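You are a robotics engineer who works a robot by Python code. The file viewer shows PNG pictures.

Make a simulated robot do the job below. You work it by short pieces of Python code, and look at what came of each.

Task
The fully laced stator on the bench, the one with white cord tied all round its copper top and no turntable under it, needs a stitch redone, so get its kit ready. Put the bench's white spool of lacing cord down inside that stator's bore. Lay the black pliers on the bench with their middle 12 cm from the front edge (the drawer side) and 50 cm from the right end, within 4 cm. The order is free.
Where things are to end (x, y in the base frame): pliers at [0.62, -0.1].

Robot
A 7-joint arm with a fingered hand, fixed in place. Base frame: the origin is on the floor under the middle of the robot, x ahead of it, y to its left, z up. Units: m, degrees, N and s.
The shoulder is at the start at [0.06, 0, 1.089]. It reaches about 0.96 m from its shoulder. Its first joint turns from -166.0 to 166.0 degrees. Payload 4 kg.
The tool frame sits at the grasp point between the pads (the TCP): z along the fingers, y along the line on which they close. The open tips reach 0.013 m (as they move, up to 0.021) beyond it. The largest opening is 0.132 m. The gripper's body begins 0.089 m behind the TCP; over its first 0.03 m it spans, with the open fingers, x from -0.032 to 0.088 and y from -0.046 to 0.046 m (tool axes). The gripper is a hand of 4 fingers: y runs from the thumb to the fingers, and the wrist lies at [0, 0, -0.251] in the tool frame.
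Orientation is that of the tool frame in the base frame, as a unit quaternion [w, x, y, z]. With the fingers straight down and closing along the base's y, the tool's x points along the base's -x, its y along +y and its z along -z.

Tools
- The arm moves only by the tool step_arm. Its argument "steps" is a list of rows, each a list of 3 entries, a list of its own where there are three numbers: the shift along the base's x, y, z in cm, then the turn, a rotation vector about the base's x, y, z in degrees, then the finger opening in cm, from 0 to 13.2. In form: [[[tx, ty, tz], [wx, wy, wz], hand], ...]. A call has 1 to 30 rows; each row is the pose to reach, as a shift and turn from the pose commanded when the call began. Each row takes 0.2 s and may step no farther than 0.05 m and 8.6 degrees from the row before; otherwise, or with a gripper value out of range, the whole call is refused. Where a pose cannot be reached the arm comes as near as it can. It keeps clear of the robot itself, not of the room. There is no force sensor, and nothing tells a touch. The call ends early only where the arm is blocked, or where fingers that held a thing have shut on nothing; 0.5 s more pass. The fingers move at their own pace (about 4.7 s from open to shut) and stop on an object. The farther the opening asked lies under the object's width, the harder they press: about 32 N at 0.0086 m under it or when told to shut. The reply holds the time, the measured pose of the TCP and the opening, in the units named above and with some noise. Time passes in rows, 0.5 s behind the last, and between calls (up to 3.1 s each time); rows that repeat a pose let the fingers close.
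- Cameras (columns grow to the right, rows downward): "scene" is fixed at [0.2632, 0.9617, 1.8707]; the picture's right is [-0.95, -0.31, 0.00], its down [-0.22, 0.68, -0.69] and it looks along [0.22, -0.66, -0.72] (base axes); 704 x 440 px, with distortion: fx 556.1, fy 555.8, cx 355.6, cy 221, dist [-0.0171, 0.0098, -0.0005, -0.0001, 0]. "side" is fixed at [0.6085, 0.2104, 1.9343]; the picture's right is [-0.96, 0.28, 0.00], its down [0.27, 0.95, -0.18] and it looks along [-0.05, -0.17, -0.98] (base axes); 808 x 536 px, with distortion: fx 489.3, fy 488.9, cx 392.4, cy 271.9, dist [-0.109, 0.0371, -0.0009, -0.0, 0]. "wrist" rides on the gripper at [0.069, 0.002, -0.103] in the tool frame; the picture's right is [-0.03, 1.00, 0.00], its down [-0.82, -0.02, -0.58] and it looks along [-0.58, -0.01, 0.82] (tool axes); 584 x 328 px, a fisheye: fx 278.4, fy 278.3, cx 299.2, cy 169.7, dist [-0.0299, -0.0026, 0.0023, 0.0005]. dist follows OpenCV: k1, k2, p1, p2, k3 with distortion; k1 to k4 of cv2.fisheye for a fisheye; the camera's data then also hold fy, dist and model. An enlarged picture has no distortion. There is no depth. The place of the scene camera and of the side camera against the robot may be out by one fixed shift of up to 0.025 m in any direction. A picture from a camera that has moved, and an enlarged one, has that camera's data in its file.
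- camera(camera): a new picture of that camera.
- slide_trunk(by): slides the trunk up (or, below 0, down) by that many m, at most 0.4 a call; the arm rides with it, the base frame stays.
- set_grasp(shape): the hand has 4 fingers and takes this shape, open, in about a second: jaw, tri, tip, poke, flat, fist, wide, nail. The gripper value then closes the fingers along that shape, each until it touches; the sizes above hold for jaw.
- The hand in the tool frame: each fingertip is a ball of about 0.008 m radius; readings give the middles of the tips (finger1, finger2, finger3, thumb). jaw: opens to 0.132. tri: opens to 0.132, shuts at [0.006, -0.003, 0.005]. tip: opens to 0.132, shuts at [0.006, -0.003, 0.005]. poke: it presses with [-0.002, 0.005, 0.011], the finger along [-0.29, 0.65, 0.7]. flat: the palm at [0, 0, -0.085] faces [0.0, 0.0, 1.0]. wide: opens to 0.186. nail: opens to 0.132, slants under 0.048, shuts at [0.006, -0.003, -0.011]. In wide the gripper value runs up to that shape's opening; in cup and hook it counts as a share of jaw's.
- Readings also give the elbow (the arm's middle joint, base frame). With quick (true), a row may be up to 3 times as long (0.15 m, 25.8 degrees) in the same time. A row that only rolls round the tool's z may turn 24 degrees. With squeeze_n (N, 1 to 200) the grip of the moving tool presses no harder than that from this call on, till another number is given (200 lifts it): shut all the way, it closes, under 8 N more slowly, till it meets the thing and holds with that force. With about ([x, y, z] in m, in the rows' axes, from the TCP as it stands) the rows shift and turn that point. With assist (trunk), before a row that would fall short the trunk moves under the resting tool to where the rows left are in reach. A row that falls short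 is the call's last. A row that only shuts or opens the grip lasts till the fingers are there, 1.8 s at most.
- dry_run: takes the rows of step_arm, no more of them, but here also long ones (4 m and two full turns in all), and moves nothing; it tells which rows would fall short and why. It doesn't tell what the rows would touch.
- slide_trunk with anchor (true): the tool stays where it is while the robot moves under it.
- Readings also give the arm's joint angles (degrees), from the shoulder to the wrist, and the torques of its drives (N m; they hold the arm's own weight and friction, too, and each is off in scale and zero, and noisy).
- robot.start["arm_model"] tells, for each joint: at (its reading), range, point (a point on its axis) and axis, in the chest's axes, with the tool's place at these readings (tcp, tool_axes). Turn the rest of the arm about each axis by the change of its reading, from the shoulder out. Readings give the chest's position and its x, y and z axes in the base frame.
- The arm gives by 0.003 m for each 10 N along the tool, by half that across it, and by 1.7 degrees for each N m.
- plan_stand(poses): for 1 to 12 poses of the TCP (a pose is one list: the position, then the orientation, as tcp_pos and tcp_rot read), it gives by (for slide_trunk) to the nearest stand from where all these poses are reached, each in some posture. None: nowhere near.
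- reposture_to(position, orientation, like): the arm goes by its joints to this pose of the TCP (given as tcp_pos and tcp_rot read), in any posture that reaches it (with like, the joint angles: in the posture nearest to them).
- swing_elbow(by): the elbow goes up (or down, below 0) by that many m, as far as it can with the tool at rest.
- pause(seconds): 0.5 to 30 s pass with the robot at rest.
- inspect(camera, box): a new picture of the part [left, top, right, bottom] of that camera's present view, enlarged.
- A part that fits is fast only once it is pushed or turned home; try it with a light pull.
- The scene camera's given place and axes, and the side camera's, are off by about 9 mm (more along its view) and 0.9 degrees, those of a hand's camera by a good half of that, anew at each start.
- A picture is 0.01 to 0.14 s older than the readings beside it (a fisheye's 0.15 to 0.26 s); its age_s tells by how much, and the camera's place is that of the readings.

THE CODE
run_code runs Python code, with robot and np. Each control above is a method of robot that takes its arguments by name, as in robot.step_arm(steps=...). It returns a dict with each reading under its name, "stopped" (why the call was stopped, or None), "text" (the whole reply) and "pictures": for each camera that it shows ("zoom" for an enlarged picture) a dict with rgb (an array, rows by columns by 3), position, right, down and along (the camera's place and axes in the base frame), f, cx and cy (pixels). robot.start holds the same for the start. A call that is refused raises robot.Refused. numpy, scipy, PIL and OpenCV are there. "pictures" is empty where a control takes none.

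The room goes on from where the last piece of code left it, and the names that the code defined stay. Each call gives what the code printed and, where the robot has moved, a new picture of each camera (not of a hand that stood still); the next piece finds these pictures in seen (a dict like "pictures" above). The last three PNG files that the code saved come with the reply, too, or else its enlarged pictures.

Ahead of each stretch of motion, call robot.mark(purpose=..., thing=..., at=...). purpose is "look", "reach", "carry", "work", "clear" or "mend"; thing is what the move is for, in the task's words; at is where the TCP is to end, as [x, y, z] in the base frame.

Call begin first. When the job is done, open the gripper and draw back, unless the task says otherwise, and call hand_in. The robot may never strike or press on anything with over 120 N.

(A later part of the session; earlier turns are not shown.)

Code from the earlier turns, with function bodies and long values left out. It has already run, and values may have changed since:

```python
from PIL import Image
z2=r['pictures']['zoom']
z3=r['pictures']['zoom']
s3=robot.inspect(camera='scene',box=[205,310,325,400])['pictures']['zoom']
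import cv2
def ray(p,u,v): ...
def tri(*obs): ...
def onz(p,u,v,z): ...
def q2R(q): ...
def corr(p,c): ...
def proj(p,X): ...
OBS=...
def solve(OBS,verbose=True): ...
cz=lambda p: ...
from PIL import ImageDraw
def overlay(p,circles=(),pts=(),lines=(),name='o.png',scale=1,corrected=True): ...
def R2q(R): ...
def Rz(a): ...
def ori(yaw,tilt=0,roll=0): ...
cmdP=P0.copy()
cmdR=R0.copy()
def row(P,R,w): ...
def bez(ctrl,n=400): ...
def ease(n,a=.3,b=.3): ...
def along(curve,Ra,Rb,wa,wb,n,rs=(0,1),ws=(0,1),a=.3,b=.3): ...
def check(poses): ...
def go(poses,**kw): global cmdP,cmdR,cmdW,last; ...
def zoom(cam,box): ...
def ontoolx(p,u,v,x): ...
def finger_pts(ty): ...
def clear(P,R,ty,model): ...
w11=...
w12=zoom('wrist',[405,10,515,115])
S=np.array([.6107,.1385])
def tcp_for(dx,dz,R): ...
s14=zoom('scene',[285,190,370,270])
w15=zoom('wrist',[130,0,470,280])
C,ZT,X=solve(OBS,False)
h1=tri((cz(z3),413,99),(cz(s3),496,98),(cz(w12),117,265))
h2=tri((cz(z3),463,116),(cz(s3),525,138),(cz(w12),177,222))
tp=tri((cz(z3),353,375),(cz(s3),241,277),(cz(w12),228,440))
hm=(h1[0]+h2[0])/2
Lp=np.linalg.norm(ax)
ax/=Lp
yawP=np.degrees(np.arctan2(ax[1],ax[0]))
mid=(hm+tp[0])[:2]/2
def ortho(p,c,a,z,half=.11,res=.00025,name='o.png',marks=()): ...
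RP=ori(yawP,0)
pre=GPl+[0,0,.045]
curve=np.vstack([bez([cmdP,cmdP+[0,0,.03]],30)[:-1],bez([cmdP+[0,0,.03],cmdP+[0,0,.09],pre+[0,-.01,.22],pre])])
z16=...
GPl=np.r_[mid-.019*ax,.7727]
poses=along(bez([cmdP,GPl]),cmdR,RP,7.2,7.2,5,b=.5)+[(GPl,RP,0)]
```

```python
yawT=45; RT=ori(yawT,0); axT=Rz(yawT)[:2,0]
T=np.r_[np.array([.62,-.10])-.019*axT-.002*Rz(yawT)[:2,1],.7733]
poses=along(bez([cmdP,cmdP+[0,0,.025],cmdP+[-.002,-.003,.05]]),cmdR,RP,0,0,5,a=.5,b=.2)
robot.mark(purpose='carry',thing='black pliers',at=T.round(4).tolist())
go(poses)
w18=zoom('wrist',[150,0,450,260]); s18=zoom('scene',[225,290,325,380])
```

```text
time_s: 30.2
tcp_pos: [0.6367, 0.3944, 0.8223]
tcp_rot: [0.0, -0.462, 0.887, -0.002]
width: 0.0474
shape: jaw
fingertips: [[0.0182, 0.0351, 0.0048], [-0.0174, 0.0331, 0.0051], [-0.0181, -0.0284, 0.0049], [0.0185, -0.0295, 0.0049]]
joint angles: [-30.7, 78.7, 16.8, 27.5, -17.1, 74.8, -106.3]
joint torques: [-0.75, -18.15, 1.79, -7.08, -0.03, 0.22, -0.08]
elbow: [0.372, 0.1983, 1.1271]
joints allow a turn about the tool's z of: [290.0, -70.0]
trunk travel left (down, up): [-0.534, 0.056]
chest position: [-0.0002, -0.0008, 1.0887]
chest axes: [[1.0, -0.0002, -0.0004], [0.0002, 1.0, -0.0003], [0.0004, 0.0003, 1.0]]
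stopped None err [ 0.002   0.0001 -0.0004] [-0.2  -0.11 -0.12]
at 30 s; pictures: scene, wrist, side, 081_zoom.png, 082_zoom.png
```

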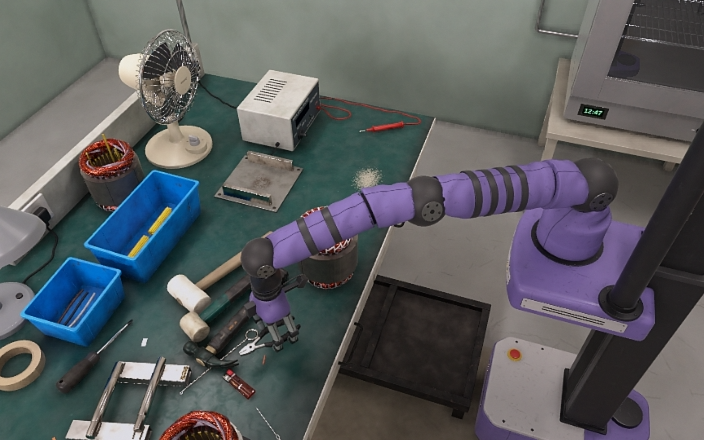

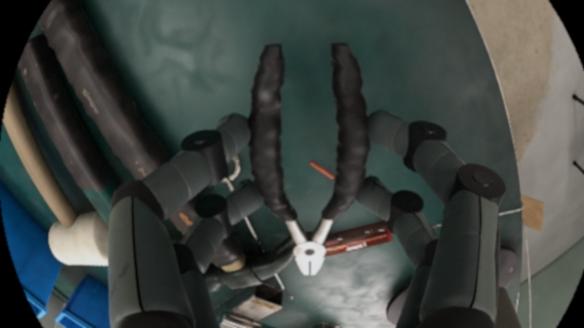

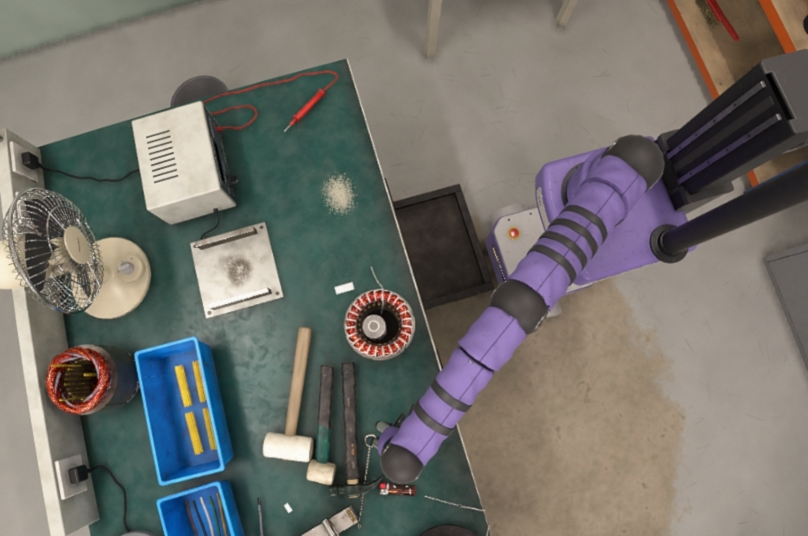

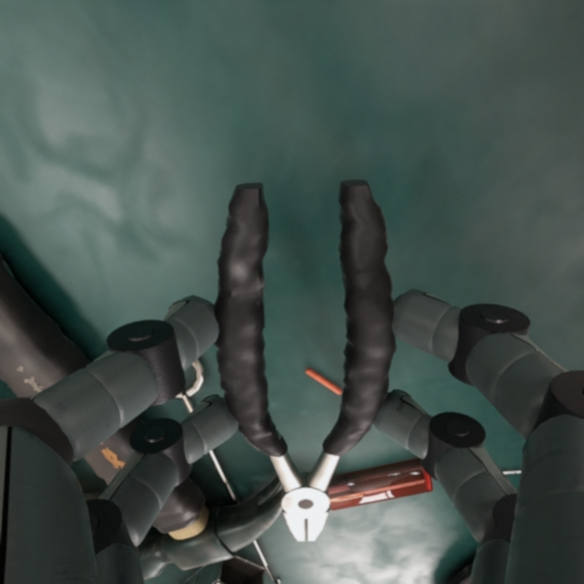

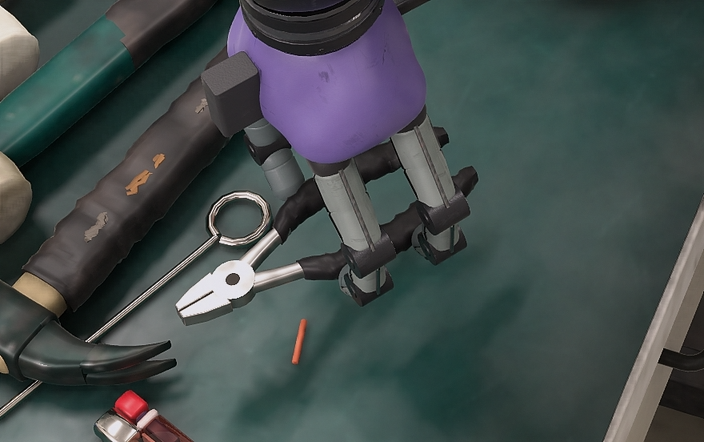

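```python
print('tail end',onz(cz(z16),365,53,.762))
yawT=25; RT=ori(yawT,0); axT=Rz(yawT)[:2,0]
T=np.r_[np.array([.62,-.10])-.019*axT-.002*Rz(yawT)[:2,1],.7730]
top=T+[0,0,.025]
curve=np.vstack([bez([cmdP,cmdP+[-.008,-.005,.20],[.60,.14,1.03],top+[0,0,.26],top])[:-1],bez([top,T],30)])
poses=along(curve,cmdR,RT,0,0,28,rs=(.1,.85),a=.2,b=.42)
loc=np.array([[-.092,0,.013],[.055,.02,.013],[.055,-.02,.013],[.026,.06,.013],[.026,-.06,.013],[-.026,.06,.013],[-.026,-.06,.013],[0,0,.013]])
cl=[]
for P,R,w in poses:
    W=P+loc@R.T; cl.append(np.hypot(np.maximum(np.linalg.norm(W[:,:2]-S,axis=1)-.09,0),np.maximum(W[:,2]-.935,0)).min())
print(np.round(cl,3)); print(np.array([p[0] for p in poses])[-6:].round(4))
if check(poses) and min(cl)>.025:
    robot.mark(purpose='carry',thing='black pliers',at=T.round(4).tolist())
    go(poses)
    w19=zoom('wrist',[150,0,450,260]); s19=zoom('scene',[295,150,405,250])
```

```text
tail end [ 0.5928 -0.0143  0.762 ]
[0.109 0.108 0.105 0.098 0.084 0.061 0.035 0.029 0.042 0.052 0.057 0.06
 0.059 0.055 0.046 0.032 0.028 0.049 0.067 0.078 0.086 0.09  0.092 0.093
 0.093 0.093 0.093 0.093]
[[ 0.6036 -0.1088  0.8238]
 [ 0.6036 -0.1097  0.8078]
 [ 0.6036 -0.1098  0.7947]
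 [ 0.6036 -0.1098  0.7845]
 [ 0.6036 -0.1098  0.7773]
 [ 0.6036 -0.1098  0.773 ]]
28 rows; max step 0.0375 2.01
every row is in reach
fingertips at the last pose, as now bent (base frame): [[0.573, -0.086, 0.769], [0.606, -0.072, 0.769], [0.632, -0.128, 0.769], [0.599, -0.145, 0.769]]
time_s: 36.2
tcp_pos: [0.6032, -0.1101, 0.7743]
tcp_rot: [-0.002, -0.218, 0.976, -0.001]
width: 0.0474
shape: jaw
fingertips: [[0.0182, 0.0351, 0.0048], [-0.0174, 0.0331, 0.0051], [-0.0181, -0.0284, 0.0049], [0.0185, -0.0295, 0.0049]]
joint angles: [15.9, 55.6, 6.8, 87.6, -9.6, 37.5, -119.6]
joint torques: [-0.37, -15.09, 1.38, -5.12, 0.01, 0.1, 0.04]
elbow: [0.3744, -0.0884, 1.2662]
joints allow a turn about the tool's z of: [340.0, -90.0]
trunk travel left (down, up): [-0.534, 0.056]
chest position: [0.0008, -0.0008, 1.0878]
chest axes: [[1.0, -0.0002, -0.0003], [0.0002, 1.0, 0.0], [0.0003, 0.0, 1.0]]
stopped None err [-0.0004 -0.0003  0.0013] [-0.16  0.2   0.18]
at 36 s; pictures: scene, wrist, side, 086_zoom.png, 087_zoom.png
```

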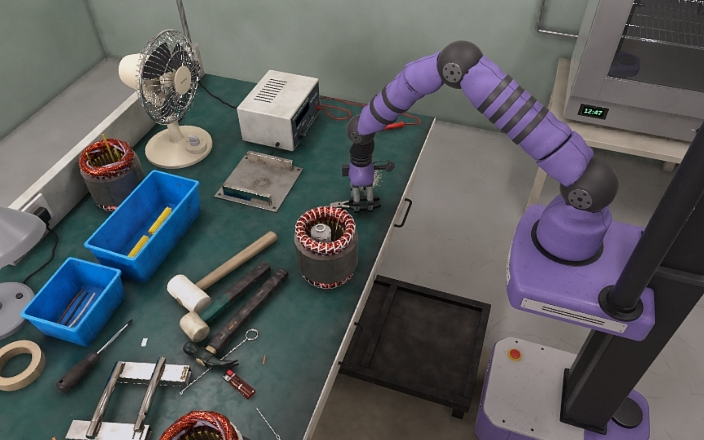

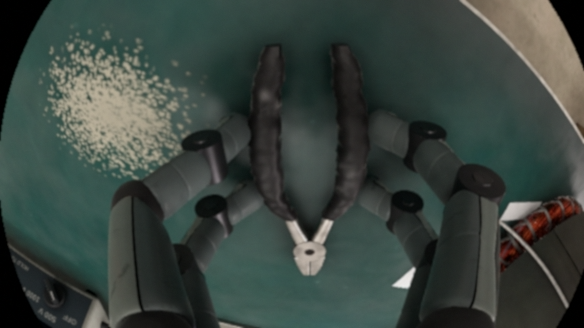

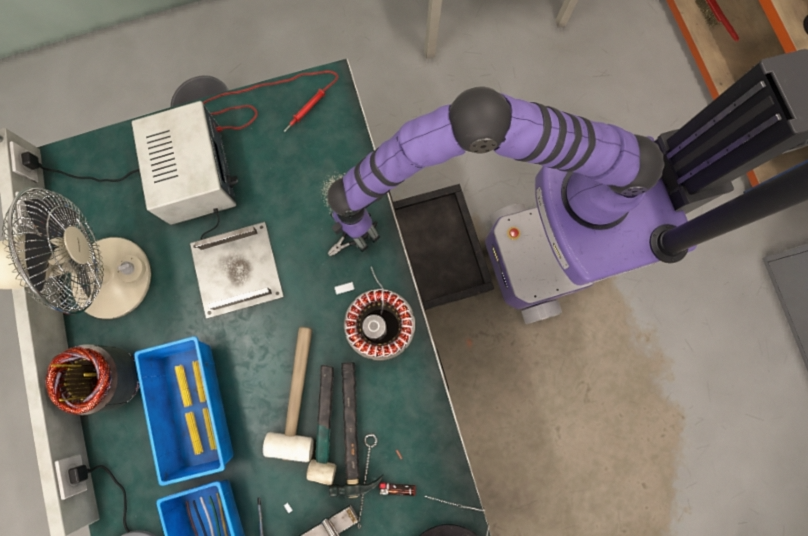

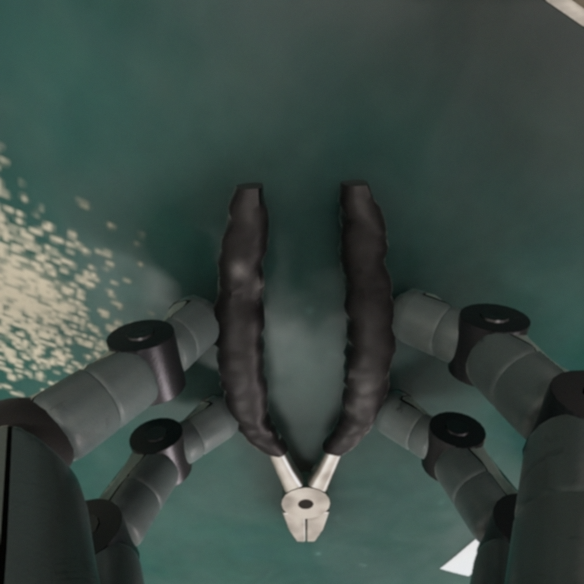

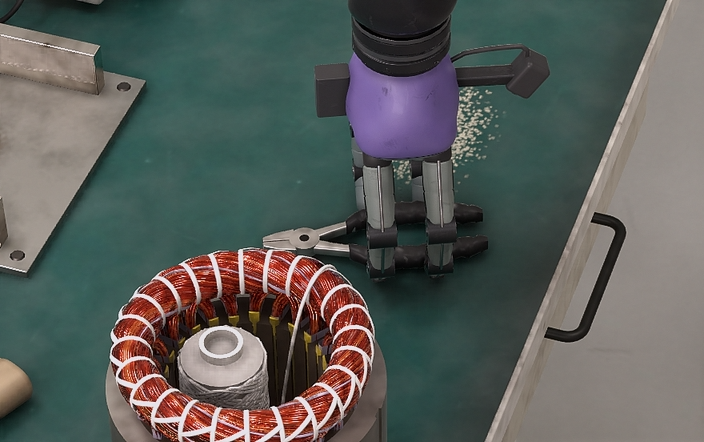

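```python
E=np.array([.51,-.125,1.02])
poses=[(cmdP.copy(),cmdR,7.0)]+along(bez([cmdP,cmdP+[0,0,.12],cmdP+[-.01,0,.18],E]),cmdR,cmdR,7.0,10.0,11,ws=(.1,1),a=.4)
if check(poses):
    robot.mark(purpose='clear',thing='black pliers',at=E.tolist())
    go(poses)
    z20=zoom('side',[290,205,450,370]); s20=zoom('scene',[275,160,415,295]); w20=zoom('wrist',[200,0,520,200])
```

```text
12 rows; max step 0.0373 0.0
every row is in reach
fingertips at the last pose, as now bent (base frame): [[0.479, -0.101, 1.016], [0.512, -0.088, 1.016], [0.538, -0.143, 1.016], [0.506, -0.16, 1.016]]
time_s: 40.0
tcp_pos: [0.5097, -0.1252, 1.0217]
tcp_rot: [-0.001, -0.218, 0.976, 0.0]
width: 0.0981
shape: jaw
fingertips: [[0.0181, 0.0587, 0.005], [-0.0182, 0.0582, 0.0043], [-0.0184, -0.0578, 0.0054], [0.019, -0.0576, 0.0051]]
joint angles: [24.9, 21.5, 11.9, 101.3, -5.3, 57.8, -126.2]
joint torques: [-0.38, -9.94, 0.6, -6.07, -0.04, 0.18, -0.03]
elbow: [0.2174, -0.0652, 1.4186]
joints allow a turn about the tool's z of: [360.0, -50.0]
trunk travel left (down, up): [-0.534, 0.056]
chest position: [0.0006, -0.0008, 1.0878]
chest axes: [[1.0, -0.0002, -0.0002], [0.0002, 1.0, 0.0], [0.0002, 0.0, 1.0]]
stopped None err [-0.0003 -0.0002  0.0017] [-0.02  0.11  0.18]
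at 40 s; pictures: scene, wrist, side, 091_zoom.png, 092_zoom.png, 093_zoom.png
```

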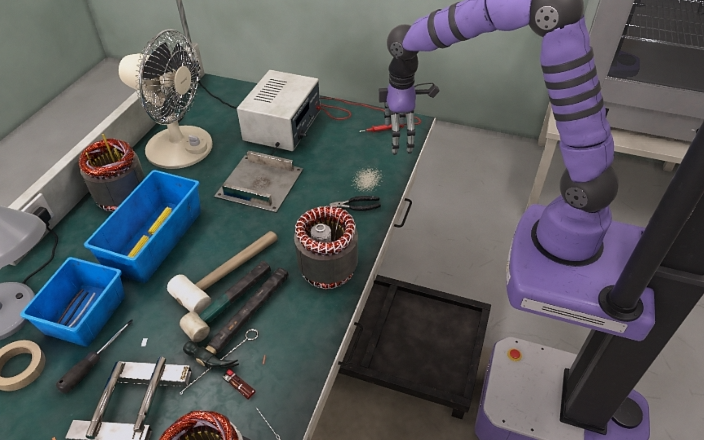

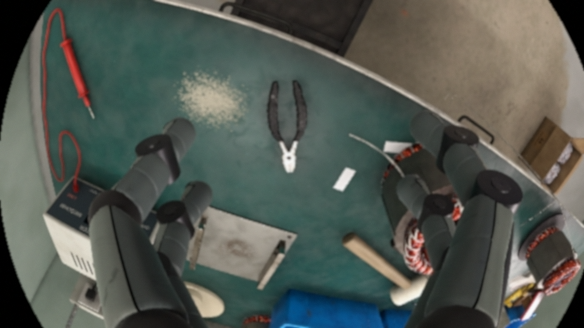

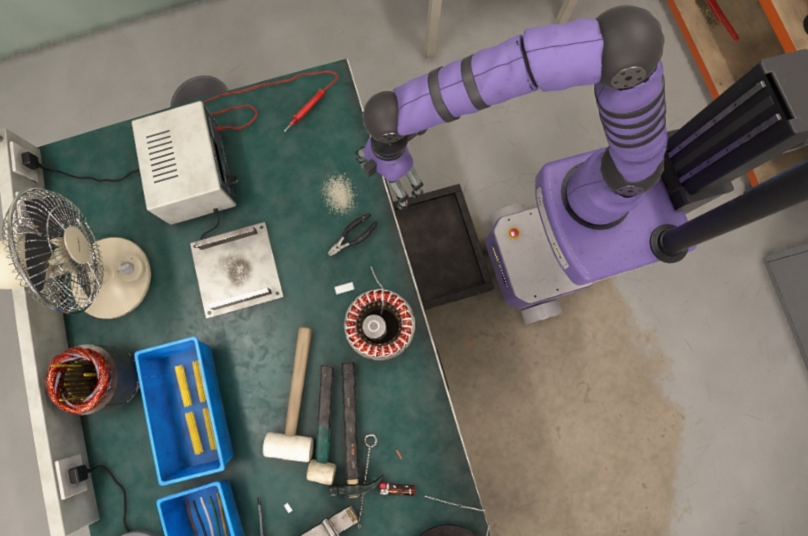

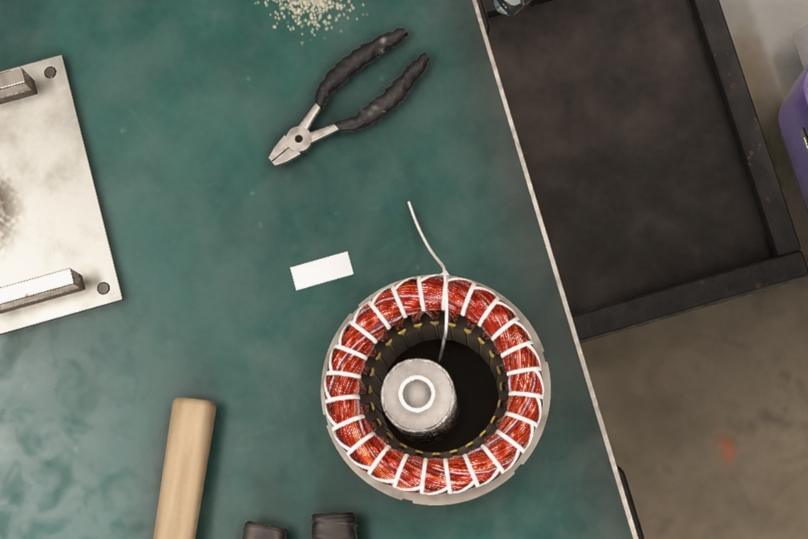

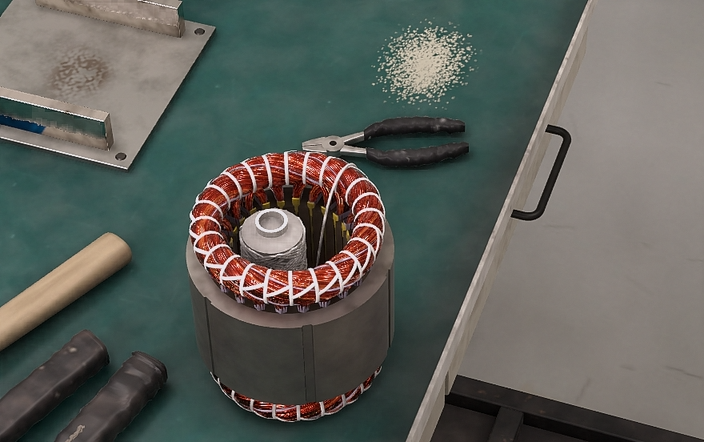

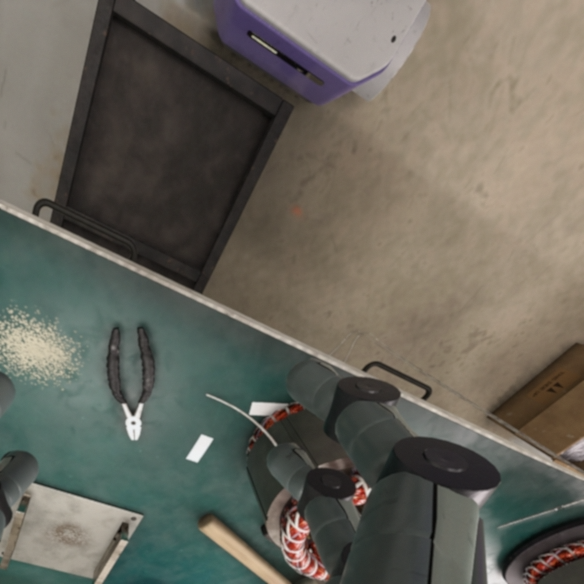

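```python
a=tri((cz(z20),406,32),(cz(s20),464,125))[0]; b=tri((cz(z20),427,56),(cz(s20),468,148))[0]; t=tri((cz(z20),272,162),(cz(s20),302,145))[0]
print('pliers middle',((a+b)/2+t)/2,'corner',X['corner'])
print('spool top',tri((cz(z20),416,393),(cz(s20),271,220)),'stator',onz(cz(z20),433,385,.904),'before',onz(cz(z2),399.5,260,.904))
d=np.abs(seen['side']['rgb'].astype(int)-robot.start['pictures']['side']['rgb'].astype(int)).clip(0,85)*3
Image.fromarray(d.astype('uint8')).save('d.png')
```

```text
pliers middle [ 0.619025 -0.1011    0.771425] corner [ 0.49962731 -0.59866132  0.76055561]
spool top (array([0.624 , 0.1406, 0.9102]), [0.0003, 0.0003]) stator [0.6116 0.138  0.904 ] before [0.6112 0.1379 0.904 ]
at 40 s; pictures: d.png
```

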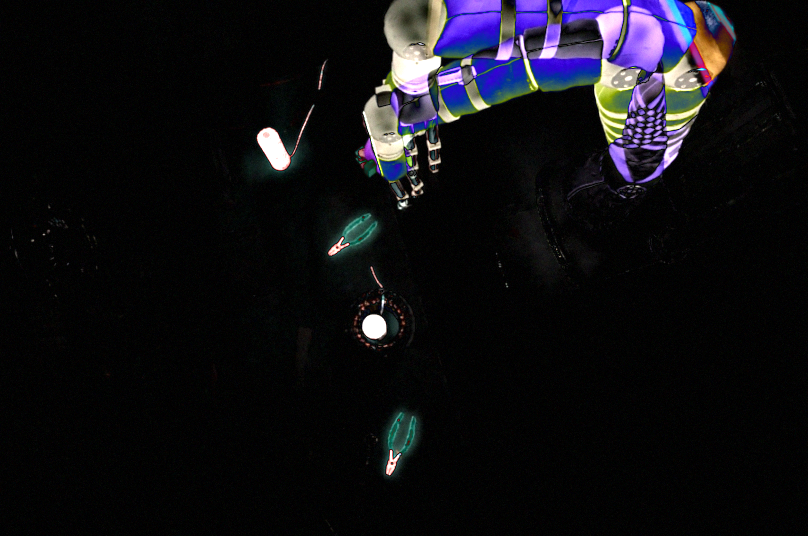

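Request:
hand_in()

```text
Handed in.
```

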